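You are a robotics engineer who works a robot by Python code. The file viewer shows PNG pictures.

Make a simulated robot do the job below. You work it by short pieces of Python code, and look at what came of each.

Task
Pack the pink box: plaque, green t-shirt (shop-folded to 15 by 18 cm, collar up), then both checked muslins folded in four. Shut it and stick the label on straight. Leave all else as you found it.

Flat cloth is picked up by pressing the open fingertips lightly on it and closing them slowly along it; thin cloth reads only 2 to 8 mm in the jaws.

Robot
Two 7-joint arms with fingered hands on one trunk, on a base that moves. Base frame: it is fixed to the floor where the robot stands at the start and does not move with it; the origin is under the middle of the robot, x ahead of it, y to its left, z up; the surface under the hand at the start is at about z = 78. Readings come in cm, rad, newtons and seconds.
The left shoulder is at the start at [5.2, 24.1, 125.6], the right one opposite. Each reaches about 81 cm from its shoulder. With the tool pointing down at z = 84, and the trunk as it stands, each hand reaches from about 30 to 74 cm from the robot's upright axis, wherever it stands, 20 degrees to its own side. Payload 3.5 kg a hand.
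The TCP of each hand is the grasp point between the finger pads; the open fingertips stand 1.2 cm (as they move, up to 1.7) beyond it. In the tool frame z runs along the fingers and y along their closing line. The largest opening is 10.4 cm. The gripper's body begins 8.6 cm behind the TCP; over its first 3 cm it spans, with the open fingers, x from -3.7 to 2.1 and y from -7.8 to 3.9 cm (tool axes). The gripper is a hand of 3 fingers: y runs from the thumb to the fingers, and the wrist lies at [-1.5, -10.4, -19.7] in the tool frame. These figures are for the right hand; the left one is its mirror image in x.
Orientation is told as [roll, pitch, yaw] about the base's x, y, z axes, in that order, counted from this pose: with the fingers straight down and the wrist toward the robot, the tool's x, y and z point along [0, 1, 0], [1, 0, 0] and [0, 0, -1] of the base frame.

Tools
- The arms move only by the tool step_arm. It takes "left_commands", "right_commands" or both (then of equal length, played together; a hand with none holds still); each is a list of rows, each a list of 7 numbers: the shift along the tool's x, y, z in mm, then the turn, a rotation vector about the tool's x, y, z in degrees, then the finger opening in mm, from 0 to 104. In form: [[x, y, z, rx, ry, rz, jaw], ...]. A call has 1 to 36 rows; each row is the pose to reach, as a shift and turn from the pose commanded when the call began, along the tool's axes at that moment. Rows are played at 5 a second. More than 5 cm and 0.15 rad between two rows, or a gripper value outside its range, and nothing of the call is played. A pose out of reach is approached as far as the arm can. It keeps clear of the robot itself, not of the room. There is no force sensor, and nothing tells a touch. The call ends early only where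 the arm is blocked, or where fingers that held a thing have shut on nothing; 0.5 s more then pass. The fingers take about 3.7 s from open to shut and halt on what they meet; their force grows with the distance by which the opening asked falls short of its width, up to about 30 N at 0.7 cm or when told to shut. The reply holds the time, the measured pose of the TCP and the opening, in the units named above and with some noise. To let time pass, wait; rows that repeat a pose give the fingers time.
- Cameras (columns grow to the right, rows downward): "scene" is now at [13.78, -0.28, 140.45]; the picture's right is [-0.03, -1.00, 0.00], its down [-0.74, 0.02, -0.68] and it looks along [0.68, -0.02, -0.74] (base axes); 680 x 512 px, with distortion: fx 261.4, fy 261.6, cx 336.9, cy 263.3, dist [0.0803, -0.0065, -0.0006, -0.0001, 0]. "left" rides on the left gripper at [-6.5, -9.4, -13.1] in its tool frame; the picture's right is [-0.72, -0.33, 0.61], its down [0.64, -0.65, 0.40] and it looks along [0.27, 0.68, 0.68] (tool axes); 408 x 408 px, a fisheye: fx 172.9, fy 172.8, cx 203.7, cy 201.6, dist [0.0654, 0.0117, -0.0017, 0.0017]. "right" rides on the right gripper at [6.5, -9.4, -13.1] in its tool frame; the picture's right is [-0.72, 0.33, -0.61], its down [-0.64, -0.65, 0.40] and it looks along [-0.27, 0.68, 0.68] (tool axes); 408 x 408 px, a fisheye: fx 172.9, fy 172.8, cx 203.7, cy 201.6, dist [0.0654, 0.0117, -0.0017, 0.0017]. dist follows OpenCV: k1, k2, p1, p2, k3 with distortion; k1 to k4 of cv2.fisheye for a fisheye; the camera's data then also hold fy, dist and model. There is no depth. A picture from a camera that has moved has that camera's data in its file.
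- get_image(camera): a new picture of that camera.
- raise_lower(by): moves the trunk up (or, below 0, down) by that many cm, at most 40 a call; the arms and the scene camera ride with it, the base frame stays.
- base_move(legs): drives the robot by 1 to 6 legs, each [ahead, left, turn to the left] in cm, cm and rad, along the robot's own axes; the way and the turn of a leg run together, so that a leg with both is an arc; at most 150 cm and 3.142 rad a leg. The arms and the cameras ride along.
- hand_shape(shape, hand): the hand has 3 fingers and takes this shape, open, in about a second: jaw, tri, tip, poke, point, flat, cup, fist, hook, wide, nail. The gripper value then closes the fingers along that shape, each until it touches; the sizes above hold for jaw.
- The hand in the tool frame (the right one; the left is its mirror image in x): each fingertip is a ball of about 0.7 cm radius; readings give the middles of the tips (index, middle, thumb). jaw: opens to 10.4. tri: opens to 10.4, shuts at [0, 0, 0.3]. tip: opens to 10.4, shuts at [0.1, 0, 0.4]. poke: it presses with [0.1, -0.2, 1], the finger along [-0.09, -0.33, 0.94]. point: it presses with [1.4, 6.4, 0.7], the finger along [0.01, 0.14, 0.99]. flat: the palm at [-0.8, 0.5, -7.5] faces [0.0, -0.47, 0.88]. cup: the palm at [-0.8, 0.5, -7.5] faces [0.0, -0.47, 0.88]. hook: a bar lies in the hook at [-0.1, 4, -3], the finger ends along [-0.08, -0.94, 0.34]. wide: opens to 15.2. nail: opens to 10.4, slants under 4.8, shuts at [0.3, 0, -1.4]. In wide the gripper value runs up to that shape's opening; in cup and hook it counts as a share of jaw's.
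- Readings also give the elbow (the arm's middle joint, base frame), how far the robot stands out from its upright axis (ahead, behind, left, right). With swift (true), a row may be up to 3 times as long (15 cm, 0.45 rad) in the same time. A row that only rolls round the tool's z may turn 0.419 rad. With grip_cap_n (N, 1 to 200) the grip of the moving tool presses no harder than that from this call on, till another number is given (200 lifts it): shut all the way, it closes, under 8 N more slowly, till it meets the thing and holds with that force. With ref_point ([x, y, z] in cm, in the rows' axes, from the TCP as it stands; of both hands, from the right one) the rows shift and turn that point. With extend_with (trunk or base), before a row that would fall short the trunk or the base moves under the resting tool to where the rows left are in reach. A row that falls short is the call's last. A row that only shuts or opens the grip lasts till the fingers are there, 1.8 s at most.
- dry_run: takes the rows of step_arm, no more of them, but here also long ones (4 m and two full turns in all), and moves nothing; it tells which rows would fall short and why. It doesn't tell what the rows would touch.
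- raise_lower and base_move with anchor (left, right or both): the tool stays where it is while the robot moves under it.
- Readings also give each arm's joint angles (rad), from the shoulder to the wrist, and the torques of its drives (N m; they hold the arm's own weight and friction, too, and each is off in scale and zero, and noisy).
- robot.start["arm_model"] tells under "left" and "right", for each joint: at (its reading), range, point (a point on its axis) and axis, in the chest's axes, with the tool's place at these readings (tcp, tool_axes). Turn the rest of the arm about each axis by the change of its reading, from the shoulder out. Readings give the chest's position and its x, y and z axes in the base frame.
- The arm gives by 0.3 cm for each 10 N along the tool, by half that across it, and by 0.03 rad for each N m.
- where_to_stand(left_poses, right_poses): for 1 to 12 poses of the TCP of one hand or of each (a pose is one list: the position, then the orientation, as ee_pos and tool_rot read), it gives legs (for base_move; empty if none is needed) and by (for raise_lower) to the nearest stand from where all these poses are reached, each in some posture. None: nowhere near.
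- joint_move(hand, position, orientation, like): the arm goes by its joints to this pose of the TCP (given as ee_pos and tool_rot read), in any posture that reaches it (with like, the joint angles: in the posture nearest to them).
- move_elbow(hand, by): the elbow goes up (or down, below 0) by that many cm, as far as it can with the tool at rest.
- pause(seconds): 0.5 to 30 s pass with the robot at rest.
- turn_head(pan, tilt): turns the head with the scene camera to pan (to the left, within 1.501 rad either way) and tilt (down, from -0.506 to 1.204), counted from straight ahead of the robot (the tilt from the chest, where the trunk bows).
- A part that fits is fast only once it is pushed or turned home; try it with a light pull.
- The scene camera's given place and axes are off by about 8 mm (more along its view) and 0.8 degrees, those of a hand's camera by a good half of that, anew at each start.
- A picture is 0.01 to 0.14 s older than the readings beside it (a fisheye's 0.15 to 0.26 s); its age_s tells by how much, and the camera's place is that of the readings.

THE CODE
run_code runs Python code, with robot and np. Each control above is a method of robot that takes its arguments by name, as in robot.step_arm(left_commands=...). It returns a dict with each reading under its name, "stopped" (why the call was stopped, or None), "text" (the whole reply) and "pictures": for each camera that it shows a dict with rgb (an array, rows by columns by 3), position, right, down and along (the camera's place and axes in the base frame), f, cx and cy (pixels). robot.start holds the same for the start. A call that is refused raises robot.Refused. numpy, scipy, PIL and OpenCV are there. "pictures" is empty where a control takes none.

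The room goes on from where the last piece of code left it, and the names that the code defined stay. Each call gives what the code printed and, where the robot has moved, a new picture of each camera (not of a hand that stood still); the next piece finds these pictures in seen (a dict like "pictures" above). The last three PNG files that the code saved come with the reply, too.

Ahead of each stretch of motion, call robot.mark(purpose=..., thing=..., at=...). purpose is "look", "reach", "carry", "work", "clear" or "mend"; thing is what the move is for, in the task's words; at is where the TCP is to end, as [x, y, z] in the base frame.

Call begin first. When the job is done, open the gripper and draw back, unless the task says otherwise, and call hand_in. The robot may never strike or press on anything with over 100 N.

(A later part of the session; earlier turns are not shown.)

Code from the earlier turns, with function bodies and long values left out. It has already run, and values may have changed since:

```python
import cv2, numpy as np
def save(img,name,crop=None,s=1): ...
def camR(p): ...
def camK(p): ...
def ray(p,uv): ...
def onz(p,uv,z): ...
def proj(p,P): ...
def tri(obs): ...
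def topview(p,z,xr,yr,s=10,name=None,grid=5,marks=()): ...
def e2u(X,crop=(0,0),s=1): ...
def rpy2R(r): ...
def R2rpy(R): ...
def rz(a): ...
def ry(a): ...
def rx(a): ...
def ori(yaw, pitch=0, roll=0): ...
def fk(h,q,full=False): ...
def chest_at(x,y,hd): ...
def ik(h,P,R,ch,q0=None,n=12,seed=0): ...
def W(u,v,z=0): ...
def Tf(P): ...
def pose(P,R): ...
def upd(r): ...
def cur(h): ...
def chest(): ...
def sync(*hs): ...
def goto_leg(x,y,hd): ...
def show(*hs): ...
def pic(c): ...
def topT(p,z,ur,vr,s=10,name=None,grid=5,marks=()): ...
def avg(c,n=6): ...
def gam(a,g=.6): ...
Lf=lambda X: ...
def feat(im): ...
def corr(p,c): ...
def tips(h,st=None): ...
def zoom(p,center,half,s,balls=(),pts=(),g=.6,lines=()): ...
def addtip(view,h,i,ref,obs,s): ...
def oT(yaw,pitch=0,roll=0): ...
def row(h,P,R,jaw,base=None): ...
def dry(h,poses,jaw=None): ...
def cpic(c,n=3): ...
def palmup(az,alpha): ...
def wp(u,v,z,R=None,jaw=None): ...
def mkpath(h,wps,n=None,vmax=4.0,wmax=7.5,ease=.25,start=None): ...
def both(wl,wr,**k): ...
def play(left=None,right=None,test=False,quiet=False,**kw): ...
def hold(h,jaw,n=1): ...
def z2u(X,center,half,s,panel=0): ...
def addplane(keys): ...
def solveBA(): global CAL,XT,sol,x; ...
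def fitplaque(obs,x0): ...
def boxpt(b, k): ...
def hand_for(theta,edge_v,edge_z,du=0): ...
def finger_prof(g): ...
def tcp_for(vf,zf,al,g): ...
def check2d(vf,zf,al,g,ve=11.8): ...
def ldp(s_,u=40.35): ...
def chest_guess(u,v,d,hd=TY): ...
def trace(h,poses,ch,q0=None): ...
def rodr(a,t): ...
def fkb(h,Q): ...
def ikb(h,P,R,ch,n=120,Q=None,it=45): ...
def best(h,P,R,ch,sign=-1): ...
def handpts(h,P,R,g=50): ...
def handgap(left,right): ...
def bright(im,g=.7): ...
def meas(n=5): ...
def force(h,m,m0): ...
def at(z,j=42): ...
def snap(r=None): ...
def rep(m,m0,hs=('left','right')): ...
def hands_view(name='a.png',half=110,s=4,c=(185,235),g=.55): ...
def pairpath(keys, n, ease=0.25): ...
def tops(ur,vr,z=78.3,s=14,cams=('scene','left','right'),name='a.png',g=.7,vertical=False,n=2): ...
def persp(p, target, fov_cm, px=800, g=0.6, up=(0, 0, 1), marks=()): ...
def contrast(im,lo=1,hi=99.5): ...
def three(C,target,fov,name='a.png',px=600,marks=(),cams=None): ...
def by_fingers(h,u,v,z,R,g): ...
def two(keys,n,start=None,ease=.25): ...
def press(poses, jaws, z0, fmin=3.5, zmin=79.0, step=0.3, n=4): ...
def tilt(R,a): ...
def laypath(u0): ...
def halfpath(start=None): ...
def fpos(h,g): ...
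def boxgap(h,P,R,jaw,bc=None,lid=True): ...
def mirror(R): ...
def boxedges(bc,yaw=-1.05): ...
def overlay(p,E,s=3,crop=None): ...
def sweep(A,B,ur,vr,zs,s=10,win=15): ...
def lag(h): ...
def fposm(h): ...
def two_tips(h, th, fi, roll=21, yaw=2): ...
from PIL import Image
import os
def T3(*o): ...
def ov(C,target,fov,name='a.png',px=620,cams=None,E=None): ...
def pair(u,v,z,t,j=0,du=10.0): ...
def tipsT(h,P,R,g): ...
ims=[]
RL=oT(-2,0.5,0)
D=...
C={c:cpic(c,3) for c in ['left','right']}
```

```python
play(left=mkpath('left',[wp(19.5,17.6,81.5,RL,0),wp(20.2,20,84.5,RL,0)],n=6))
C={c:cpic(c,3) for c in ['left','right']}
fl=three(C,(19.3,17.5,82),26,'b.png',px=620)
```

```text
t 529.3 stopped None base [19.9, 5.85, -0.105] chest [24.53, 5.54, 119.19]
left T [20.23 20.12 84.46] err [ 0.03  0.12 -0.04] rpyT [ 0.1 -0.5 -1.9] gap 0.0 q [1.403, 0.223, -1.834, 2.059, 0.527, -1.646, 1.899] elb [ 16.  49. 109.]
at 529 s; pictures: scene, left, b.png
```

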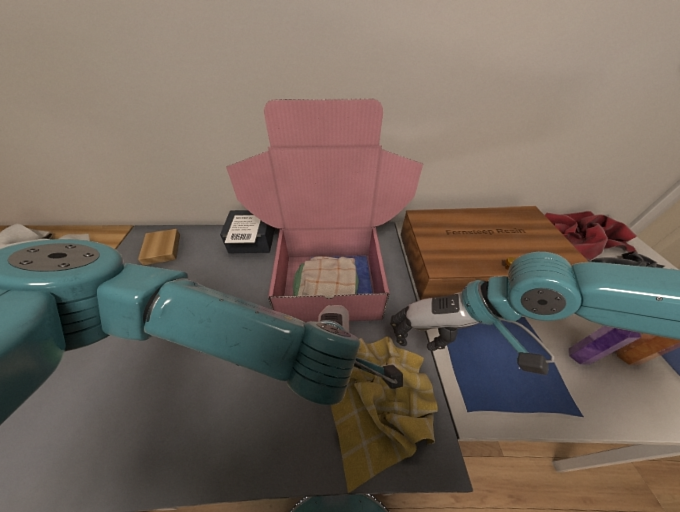

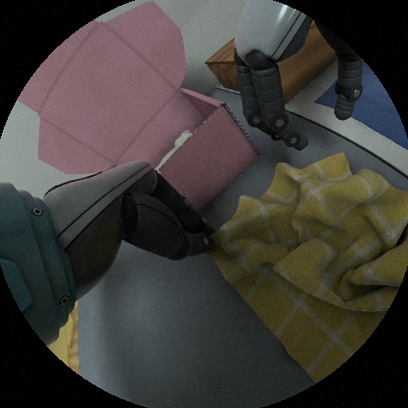

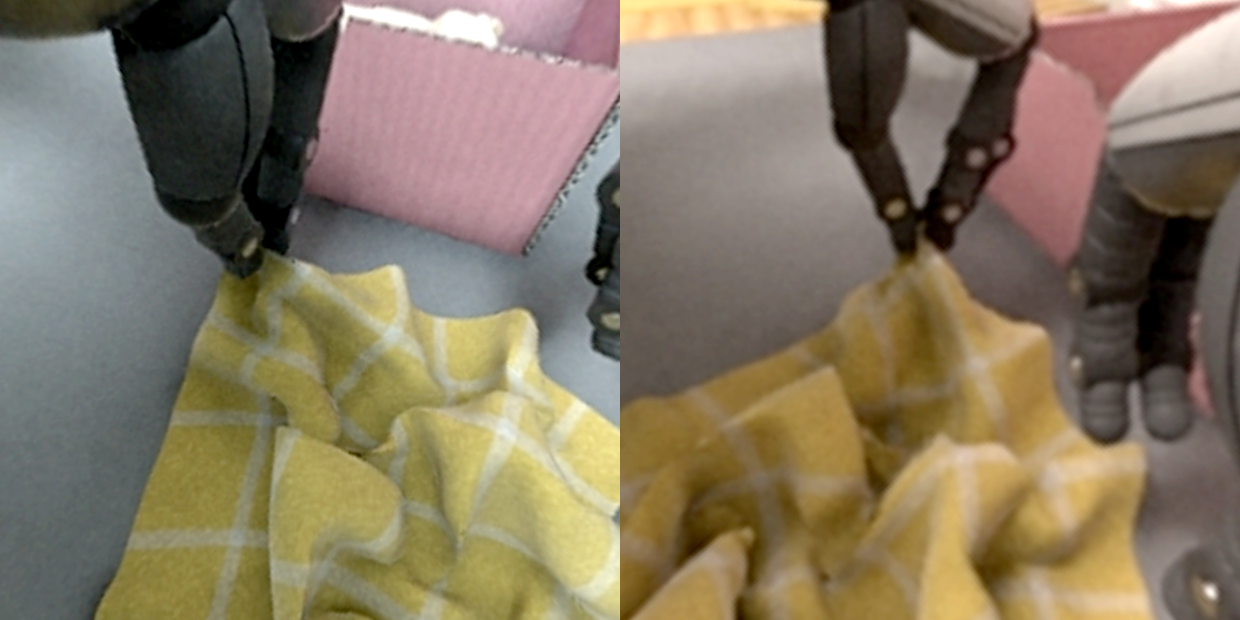

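```python
robot.mark(purpose='work',thing='yellow checked muslin',at=list(W(22.5,30,83)))
play(left=mkpath('left',[wp(21.8,25,84.5,oT(-8,0,0),0),wp(22.8,30,83,oT(-12,0,0),0)],n=7))
C={c:cpic(c,4) for c in ['scene','left','right']}
fl=three(C,(18,14,80),45,'b.png',px=620)
topT(C['scene'],78.15,(0,28),(0,36),s=30,name='t.png',grid=2)
Image.fromarray(contrast(np.array(Image.open('t.png').convert('RGB')))).save('t.png')
```

```text
t 531.1 stopped None base [19.9, 5.85, -0.105] chest [24.52, 5.54, 119.22]
left T [22.86 30.15 82.92] err [ 0.06  0.15 -0.08] rpyT [  0.2  -0.1 -11.9] gap 0.0 q [1.47, 0.627, -1.943, 2.189, 0.422, -1.285, 1.665] elb [ 13.  60. 112.]
at 531 s; pictures: scene, left, b.png, t.png
```

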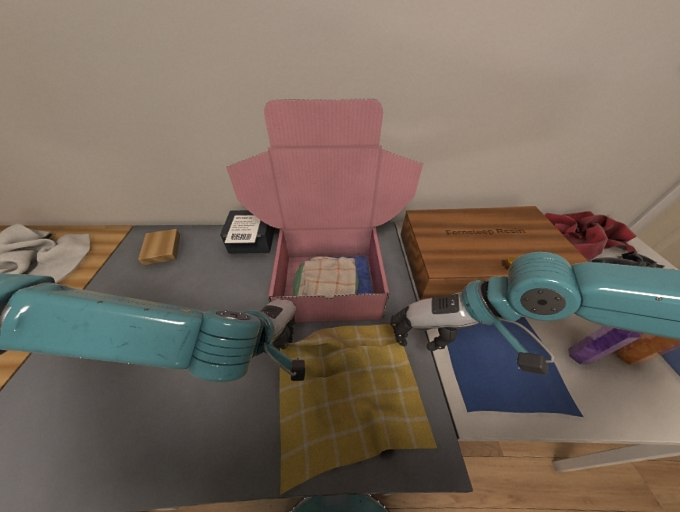

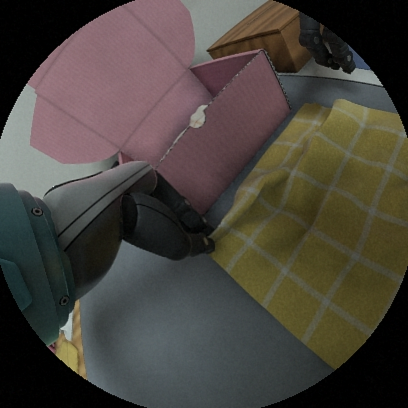

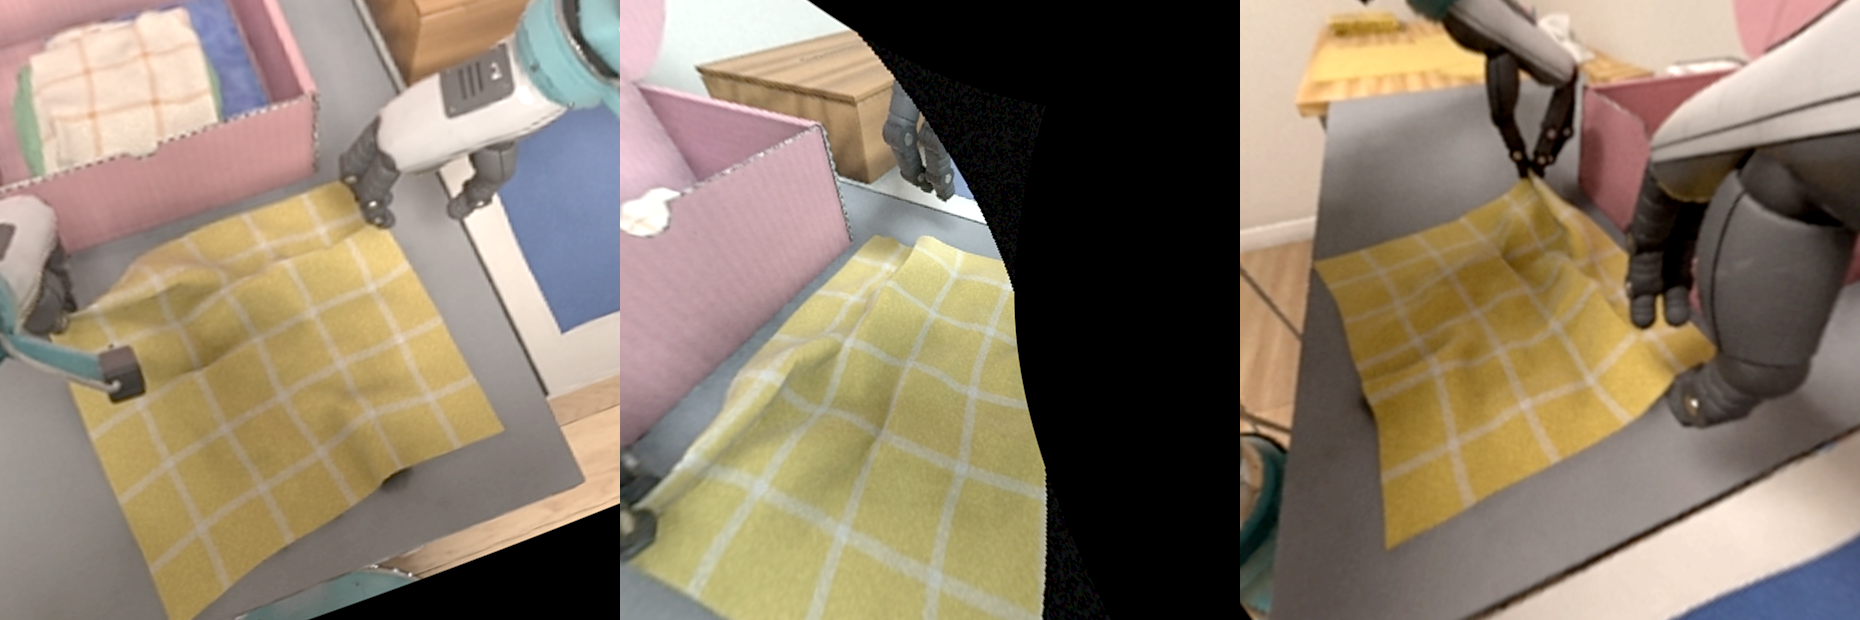

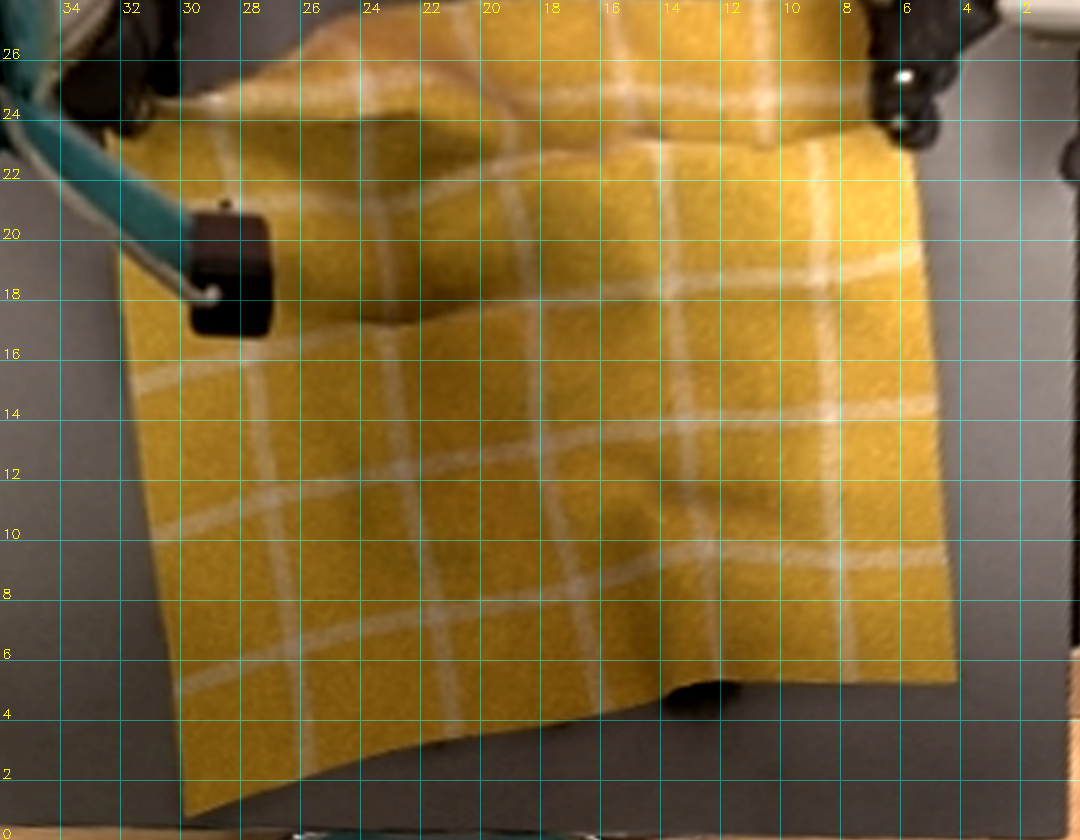

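```python
ims=[]
for c in ['scene','left','right']:
    topT(C[c],78.15,(14,34),(2,22),s=31,name='t.png',grid=2); ims.append(contrast(np.array(Image.open('t.png').convert('RGB'))))
Image.fromarray(np.hstack(ims)).save('t.png')
fr=three(C,(25,10,79),18,'b.png',px=620)
```

```text
at 531 s; pictures: t.png, b.png
```

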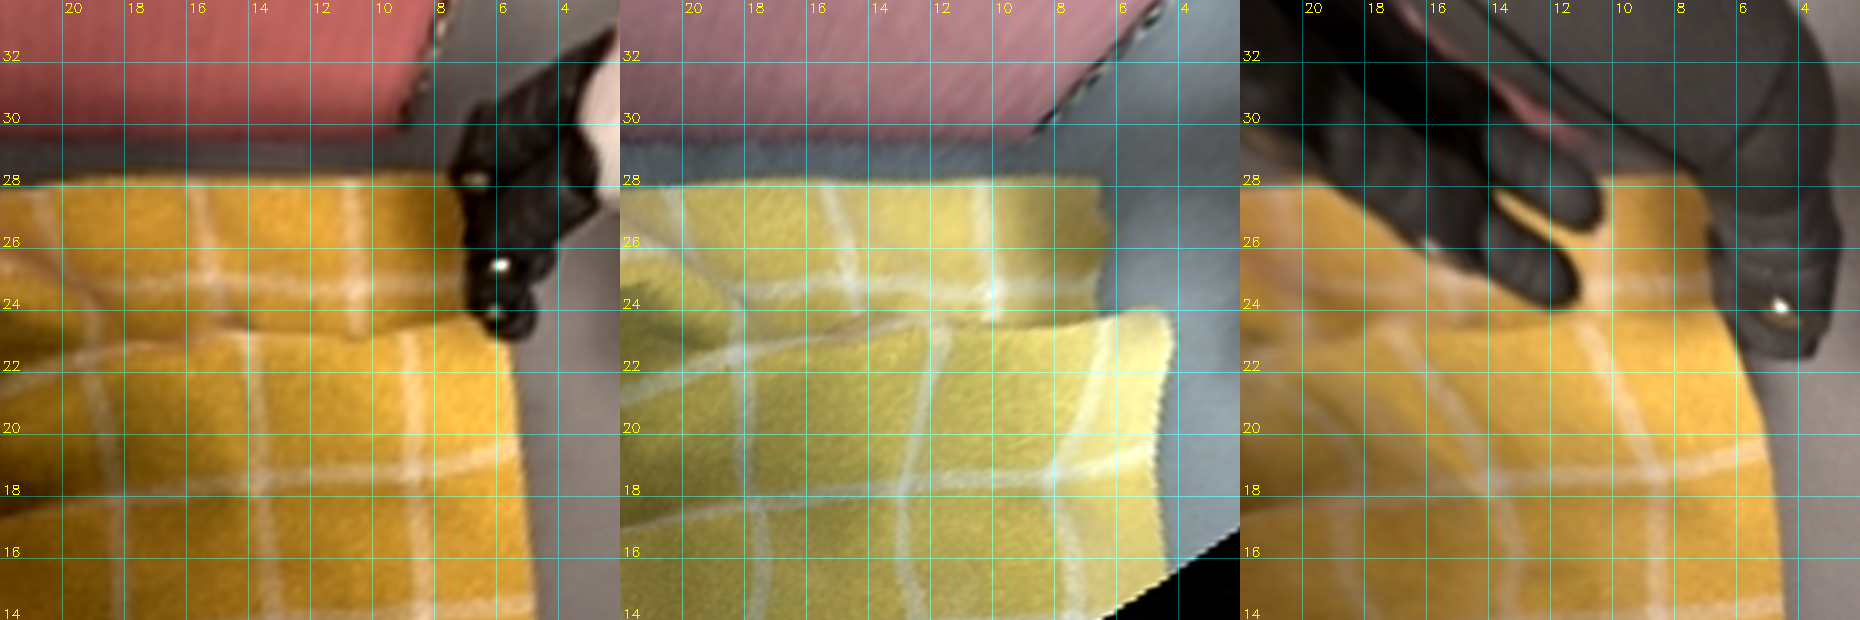

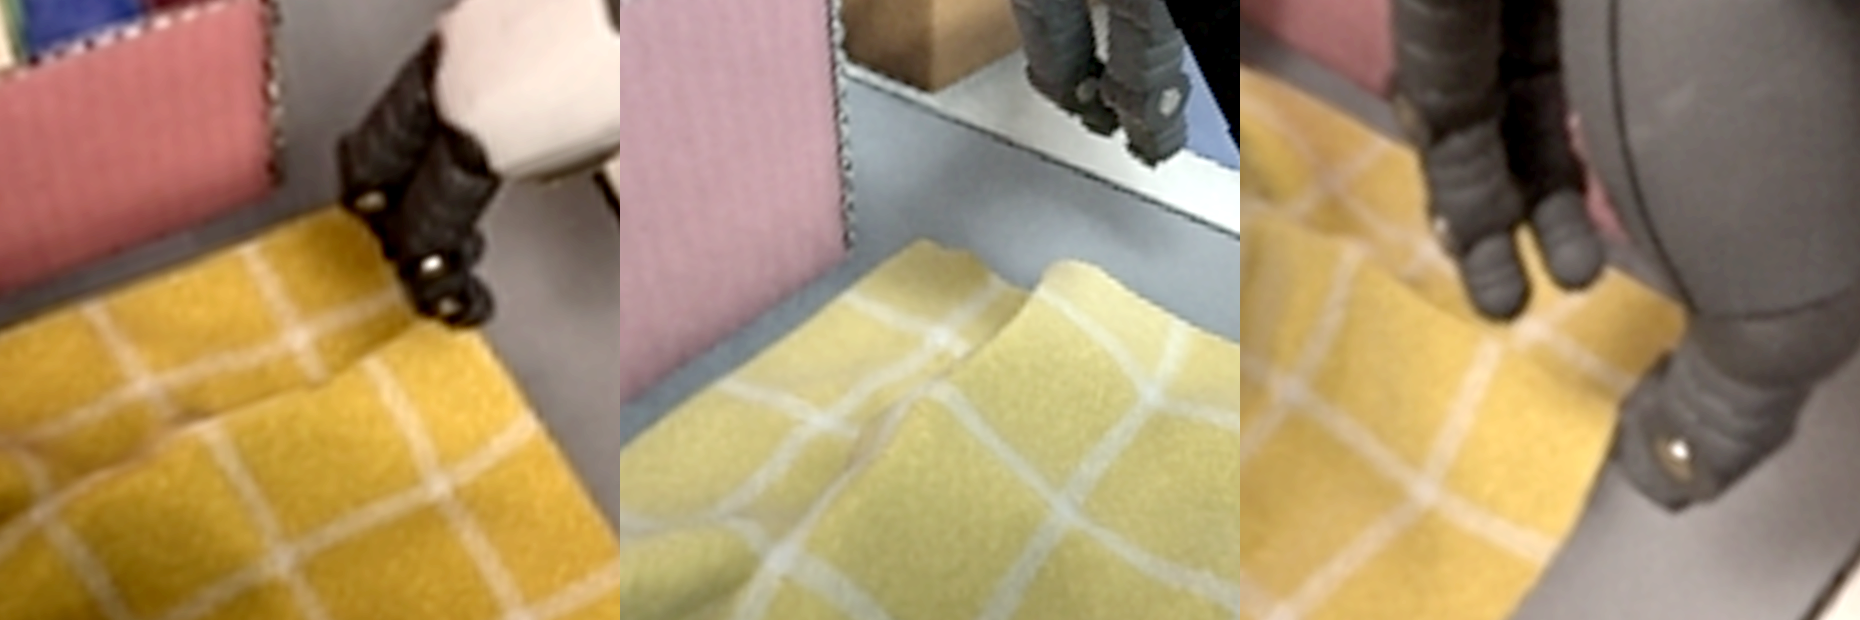

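```python
robot.mark(purpose='reach',thing='yellow checked muslin',at=list(W(25.8,10.3,79.1)))
RR=oT(92,1.2,0)
D=both([wp(23,29.5,82.7,oT(-10,0,0),0),wp(23.2,29,82.3,oT(-8,0,0),0),wp(23.3,28.5,82,oT(-6,0,0),0),wp(23.3,28.3,82,oT(-6,0,0),0)],[wp(24.5,9,84.5,oT(87,1,0),38),wp(25.8,10.3,81.5,RR,38),wp(25.8,10.3,80,RR,38),wp(25.8,10.3,79.03,RR,38)],n=9)
print(handgap(**D).min(),[np.array([boxgap(h,*r) for r in D[h]]).min(0) for h in D]); play(**D,test=True)
play(**D); print(lag('right'),[Tf(t).round(2) for t in tips('right')])
C={c:cpic(c,3) for c in ['scene','left','right']}
fr=three(C,(25,11,79),20,'b.png',px=620)
```

```text
10.1 [array([ 0.88,  2.91, 16.14, 21.83]), array([ 1.22, 17.38,  1.37, 17.63])]
9 rows: every row is in reach
t 533.5 stopped None base [19.9, 5.85, -0.105] chest [24.53, 5.54, 119.14]
left T [23.38 28.44 81.95] err [ 0.08  0.14 -0.05] rpyT [ 0.2 -0.1 -5.9] gap 0.0 q [1.419, 0.532, -1.906, 2.119, 0.429, -1.384, 1.749] elb [ 14.  58. 110.]
right T [25.87 10.35 79.27] err [0.07 0.05 0.24] rpyT [-0.  -1.  92.1] gap 3.69 q [1.293, 0.682, -1.639, 1.58, 1.791, -0.777, -0.96] elb [ 11. -20. 108.]
0.24000000000003752 [array([25.18, 12.95, 78.93]), array([26.9 , 12.91, 78.96]), array([26.01,  7.63, 78.87])]
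at 534 s; pictures: scene, right, left, b.png
```

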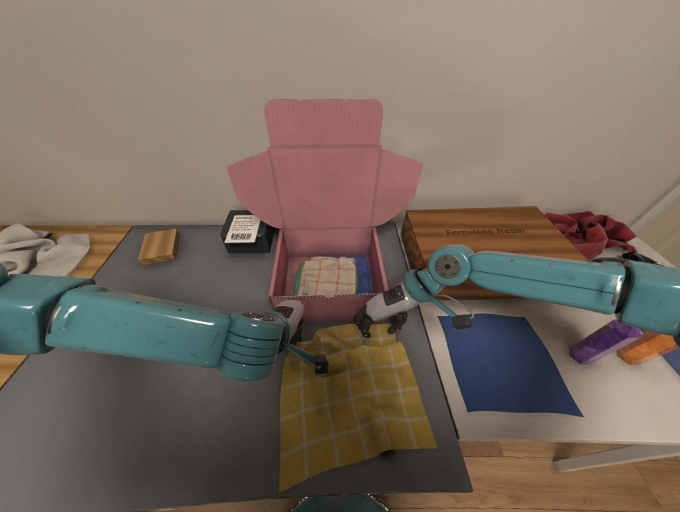

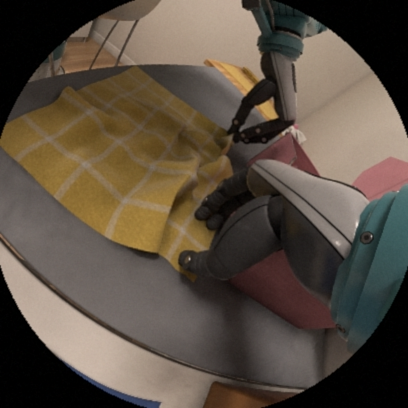

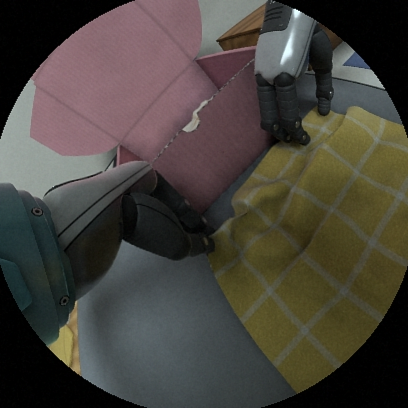

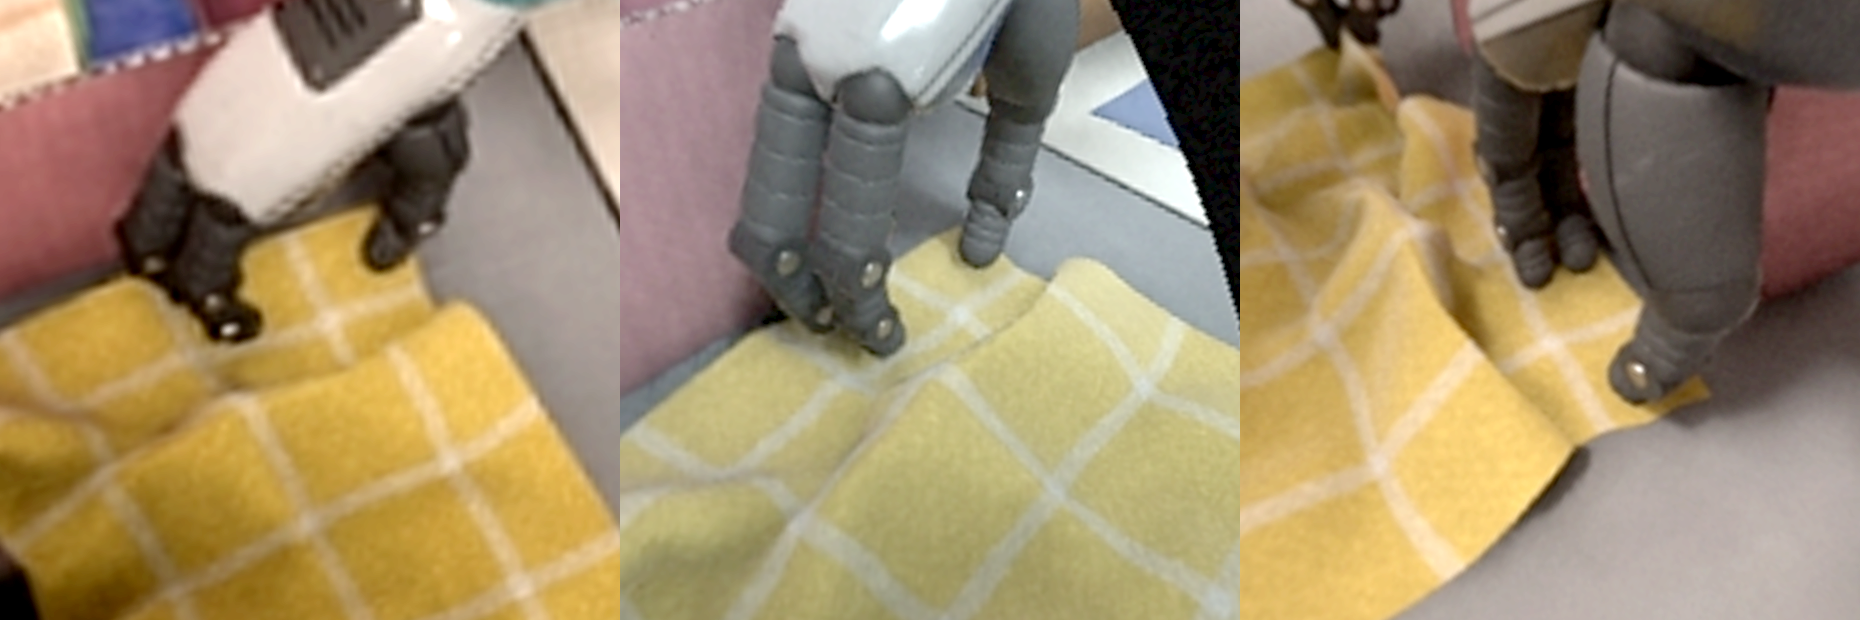

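```python
play(right=hold('right',0),quiet=True)
robot.mark(purpose='work',thing='yellow checked muslin',at=list(W(25,20,104)))
D=both([wp(23.2,28.5,83.5,oT(-6,0,0),0),wp(22.8,29,86,oT(-6,0,0),0)],[wp(25.7,10.3,82,RR,0),wp(25.2,10.3,86,oT(88,0,0),0)],n=6); play(**D)
C={c:cpic(c,3) for c in ['scene','left','right']}
fr=three(C,(22,18,83),45,'b.png',px=620)
```

```text
t 537.8 stopped None base [19.9, 5.85, -0.105] chest [24.57, 5.53, 119.09]
left T [22.9  29.13 85.94] err [ 0.1   0.13 -0.06] rpyT [ 0.2 -0.1 -5.9] gap 0.0 q [1.499, 0.576, -1.864, 2.227, 0.522, -1.442, 1.733] elb [ 14.  59. 112.]
right T [25.18 10.31 86.01] err [-0.02  0.01  0.01] rpyT [ 0.   0.  88.3] gap 0.0 q [1.422, 0.764, -1.621, 1.782, 1.712, -0.829, -0.691] elb [ 10. -22. 112.]
at 538 s; pictures: scene, right, left, b.png
```

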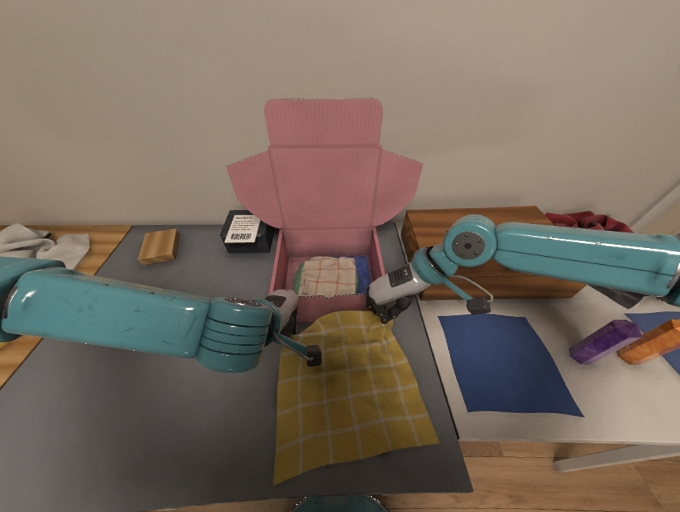

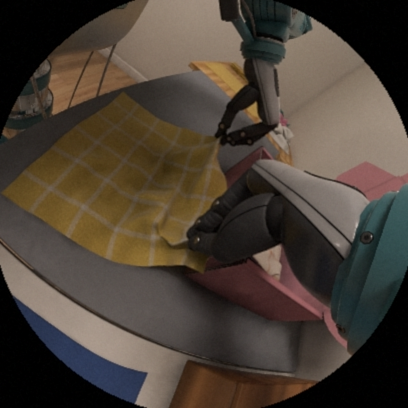

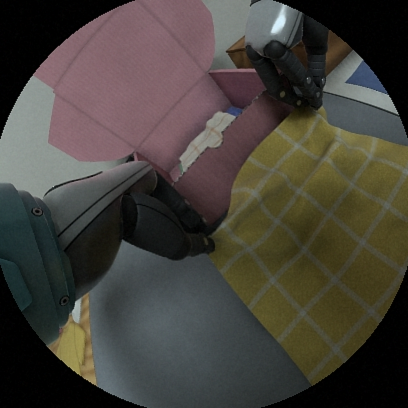

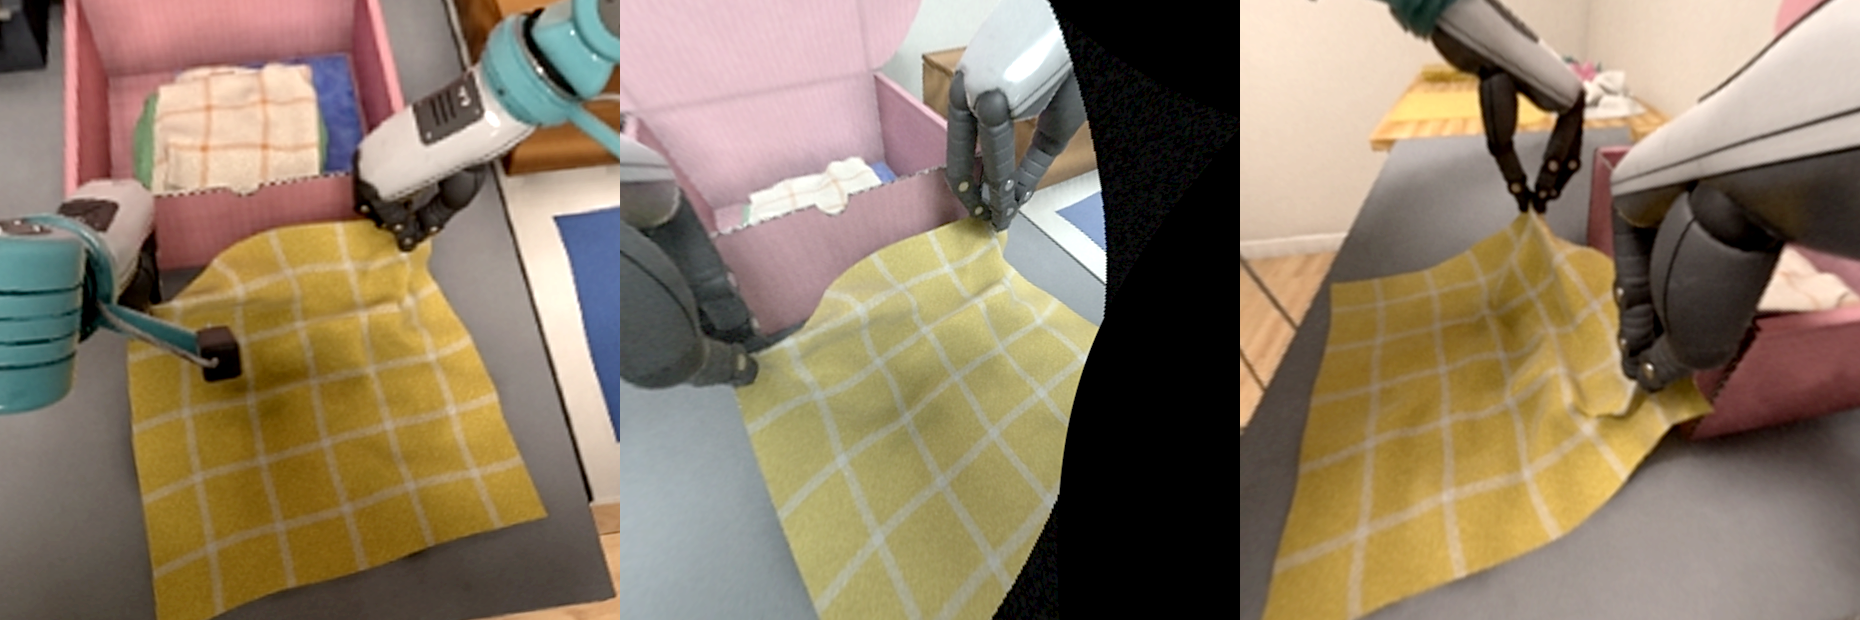

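```python
def yp(u,z,t,yl=-10,yr=85,dz=2.3,du=0,vl=31.5,vr=12.3):
    return wp(u,vl,z,tilt(oT(yl,0,0),t),0), wp(u+du,vr,z+dz,tilt(oT(yr,0,0),t),0)
pts=[yp(24.5,94,-6,dz=1,du=1.2,vl=30.3,vr=11.2),yp(27,102.7,-12)]
wl,wr=zip(*pts); D1=both(list(wl),list(wr),vmax=2.8); play(**D1,test=True)
pts2=[yp(25.5,100.2,-15),yp(20,95,-20),yp(15,90.5,-24),yp(12.5,88,-25),yp(15,86.5,-18),yp(20,83,-8,dz=1.2,du=1),yp(22.5,80.5,0,dz=0,du=1)]
wl,wr=zip(*(pts+pts2)); D2=both(list(wl),list(wr),vmax=2.8); print(len(D2['left']),handgap(**D2).min(),[np.array([boxgap(h,*r) for r in D2[h]]).min(0) for h in D2]); play(**D2,test=True)
ch=chest()
for a,b in pts+pts2: print(Tf(a[0]).round(1),round(best('left',a[0],a[1],ch)[0],2),round(best('right',b[0],b[1],ch)[0],2))
```

```text
10 rows: every row is in reach
27 10.5 [array([ 1.6 ,  2.18, 16.99, 17.77]), array([ 2.53, 15.91,  3.17, 14.12])]
27 rows: every row is in reach
[24.5 30.3 94. ] 0.29 0.74
[ 27.   31.5 102.7] 0.47 0.75
[ 25.5  31.5 100.2] 0.44 0.77
[20.  31.5 95. ] 0.29 0.69
[15.  31.5 90.5] 0.19 0.55
[12.5 31.5 88. ] 0.14 0.49
[15.  31.5 86.5] 0.16 0.51
[20.  31.5 83. ] 0.28 0.68
[22.5 31.5 80.5] 0.35 0.74
at 538 s; pictures: scene
```

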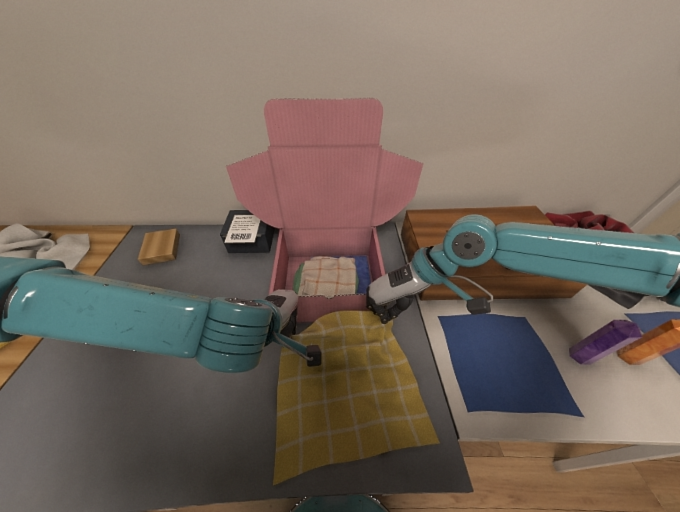

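```python
play(**D1)
C={c:cpic(c,3) for c in ['scene','left','right']}
fr=three(C,(26,21,88),55,'b.png',px=620)
```

```text
t 540.2 stopped None base [19.9, 5.85, -0.105] chest [24.55, 5.53, 119.1]
left T [ 27.02  31.63 102.68] err [ 0.02  0.13 -0.02] rpyT [ -2.3  11.9 -10.1] gap 0.0 q [1.871, 0.689, -1.576, 2.047, 1.326, -1.41, 1.236] elb [ 13.  62. 123.]
right T [ 27.01  12.32 105.08] err [0.01 0.02 0.08] rpyT [11.8  1.2 85.2] gap 0.0 q [1.756, 0.635, -1.457, 1.597, 2.087, -1.257, -0.501] elb [ 14. -19. 120.]
at 542 s; pictures: scene, right, left, b.png
```

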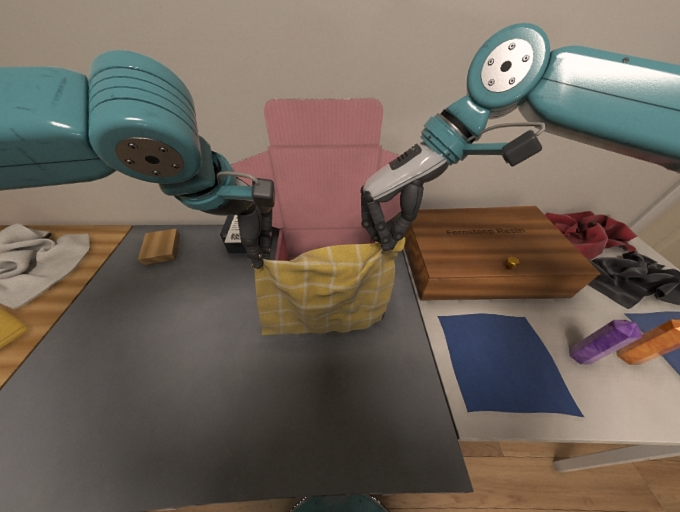

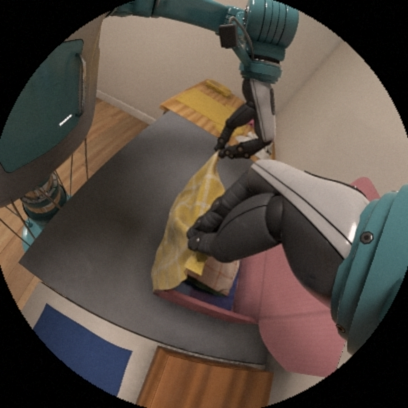

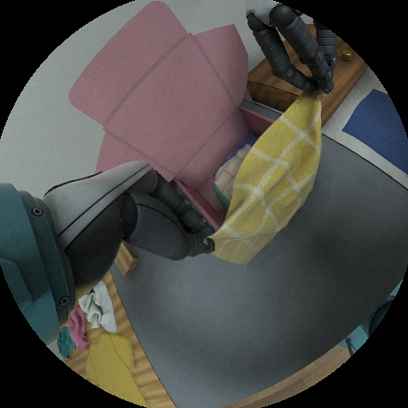

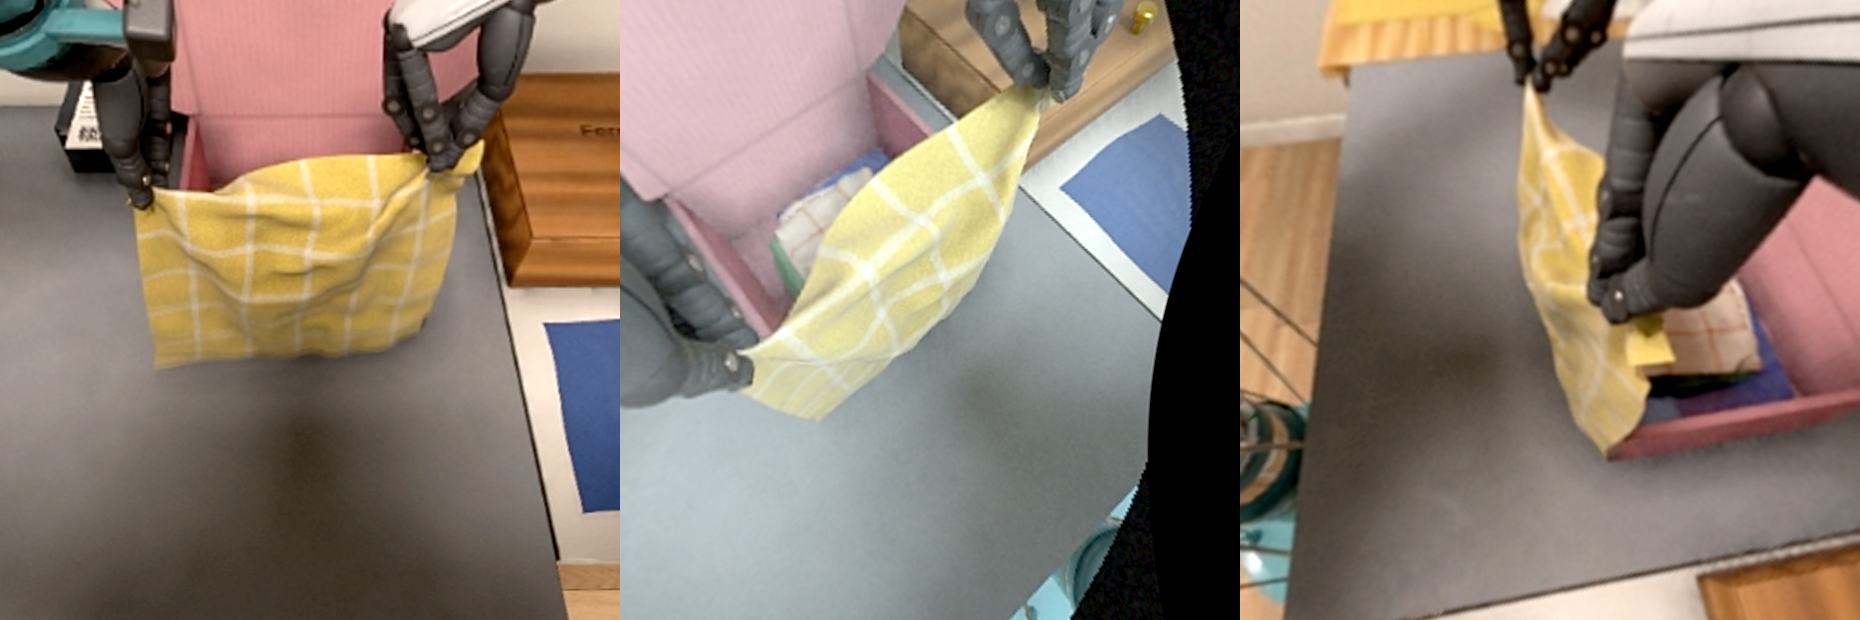

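```python
print('hem L',T3(fr[0]((155,368)),fr[1]((822-620,420))))
print('hem R',T3(fr[0]((421,328)),fr[2]((1607-1240,456))))
def onT(f,xy,z): 
    p,uv=f(xy); return Tf(onz(p,uv,z)).round(1)
for xy in [(155,368),(200,362),(250,357),(305,354),(350,356),(400,345),(421,328)]: print(onT(fr[0],xy,78.1),onT(fr[0],xy,80))
```

```text
hem L (array([26.51, 36.96, 76.05]), array([0.38, 0.38]))
hem R (array([29.46,  9.27, 78.59]), array([0.13, 0.13]))
[25.5 36.8 78.1] [24.5 36.3 80. ]
[26.1 32.2 78.1] [25.1 31.9 80. ]
[26.5 27.1 78.1] [25.6 26.9 80. ]
[26.8 21.5 78.1] [25.8 21.5 80. ]
[26.5 16.8 78.1] [25.5 17.  80. ]
[27.6 11.5 78.1] [26.6 11.9 80. ]
[29.6  9.1 78.1] [28.5  9.5 80. ]
at 542 s; pictures: none, as the robot has not moved
```

```python
pts2=[yp(26.6,104.2,-13,yl=-14),yp(23.8,102.2,-16,yl=-18),yp(19,96.6,-20,yl=-22),yp(14.5,91,-24,yl=-25),yp(12.3,88.4,-25,yl=-25,dz=2)]
wl,wr=zip(*pts2); D2=both(list(wl),list(wr),vmax=2.2); print(len(D2['left'])); play(**D2,test=True)
play(**D2)
C={c:cpic(c,3) for c in ['scene','left','right']}
fr=three(C,(19,22,82),55,'b.png',px=620)
topT(C['scene'],78.15,(4,32),(2,42),s=28,name='t.png',grid=2)
Image.fromarray(contrast(np.array(Image.open('t.png').convert('RGB')))).save('t.png')
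```

```text
15
15 rows: every row is in reach
t 545.2 stopped None base [19.9, 5.85, -0.105] chest [24.56, 5.53, 119.12]
left T [12.37 31.6  88.34] err [ 0.07  0.1  -0.06] rpyT [-11.1  22.7 -27.1] gap 0.0 q [1.541, 0.822, -1.761, 2.367, 1.093, -1.187, 1.253] elb [ 10.  65. 114.]
right T [12.29 12.33 90.39] err [-0.01  0.03 -0.01] rpyT [24.7  2.1 85.5] gap 0.0 q [1.459, 0.81, -1.646, 2.032, 1.909, -0.951, -0.339] elb [ 10. -23. 113.]
at 545 s; pictures: scene, right, left, b.png, t.png
```

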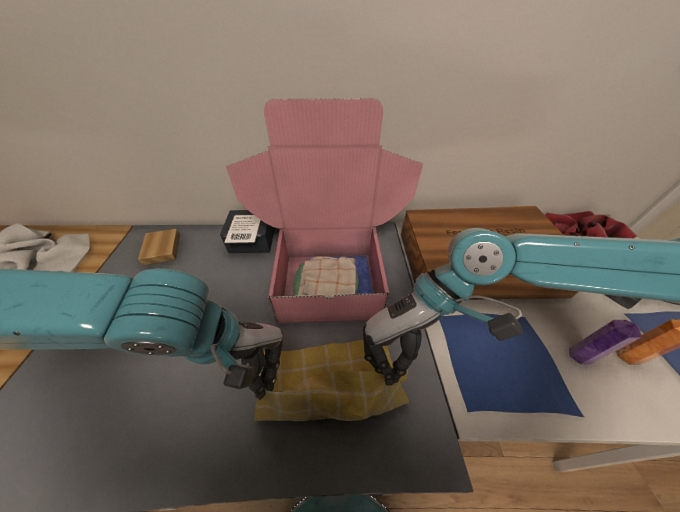

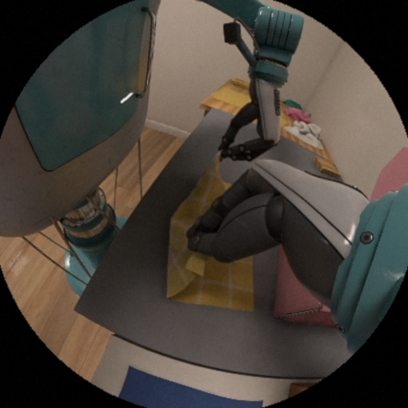

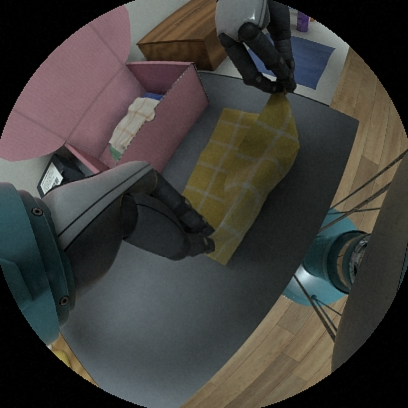

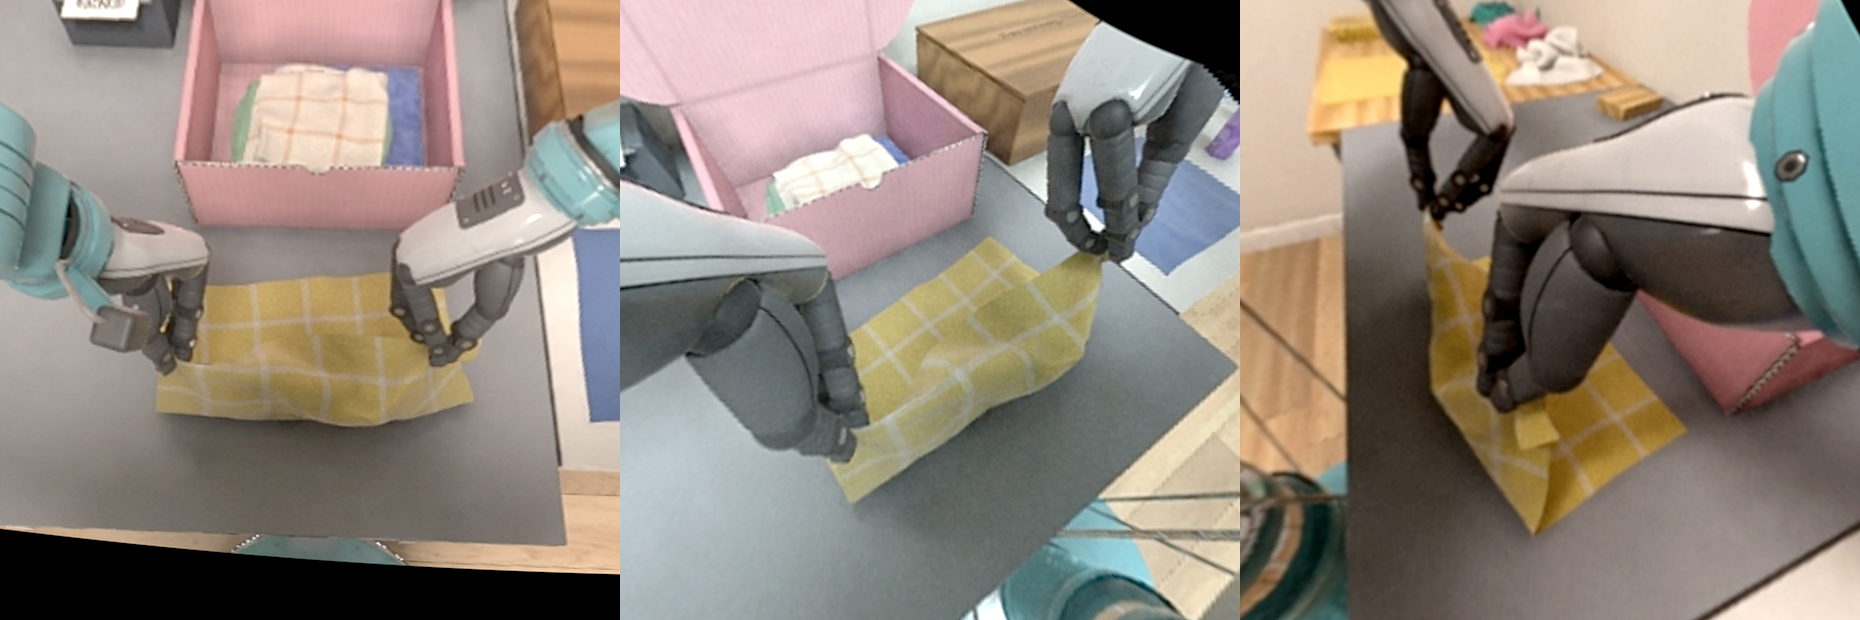

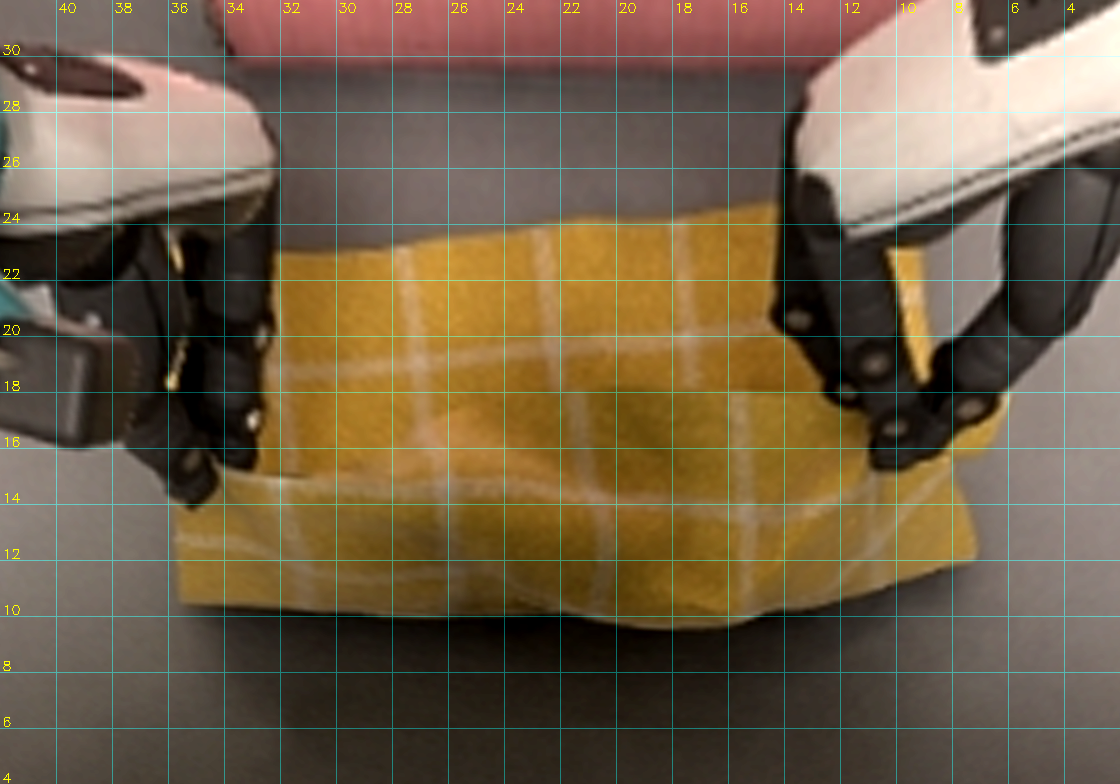

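```python
robot.mark(purpose='work',thing='yellow checked muslin',at=list(W(20,24.5,80)))
wl=[wp(14,32.8,86.5,tilt(oT(-18,0,0),-17),0),wp(16.7,33.8,83,tilt(oT(-5,0,0),-8),0),wp(17.5,34.1,80.8,oT(2,-2,0),0)]
wr=[wp(16,13.5,88,tilt(oT(89,0,0),-16),0),wp(20.4,14.5,83.8,tilt(oT(93,0,0),-6),0),wp(22.1,14.9,80.8,oT(95,1,0),0)]
D=both(wl,wr,n=10); print(handgap(**D).min()); play(**D,test=True); play(**D)
C={c:cpic(c,3) for c in ['scene','left','right']}
fr=three(C,(19,23,80),55,'b.png',px=620)
topT(C['scene'],78.15,(4,32),(2,42),s=28,name='t.png',grid=2)
Image.fromarray(contrast(np.array(Image.open('t.png').convert('RGB')))).save('t.png')
```

```text
10.5
10 rows: every row is in reach
t 547.9 stopped None base [19.9, 5.85, -0.105] chest [24.55, 5.53, 119.15]
left T [17.52 34.24 80.75] err [ 0.02  0.14 -0.05] rpyT [0.  2.1 1.9] gap 0.0 q [1.274, 0.717, -1.894, 2.327, 0.305, -1.532, 1.836] elb [ 10.  62. 108.]
right T [22.12 14.86 80.8 ] err [ 0.02 -0.04  0.  ] rpyT [-0.1 -1.  95. ] gap 0.0 q [1.325, 0.635, -1.679, 1.735, 1.642, -0.749, -0.742] elb [ 12. -19. 109.]
at 548 s; pictures: scene, right, left, b.png, t.png
```

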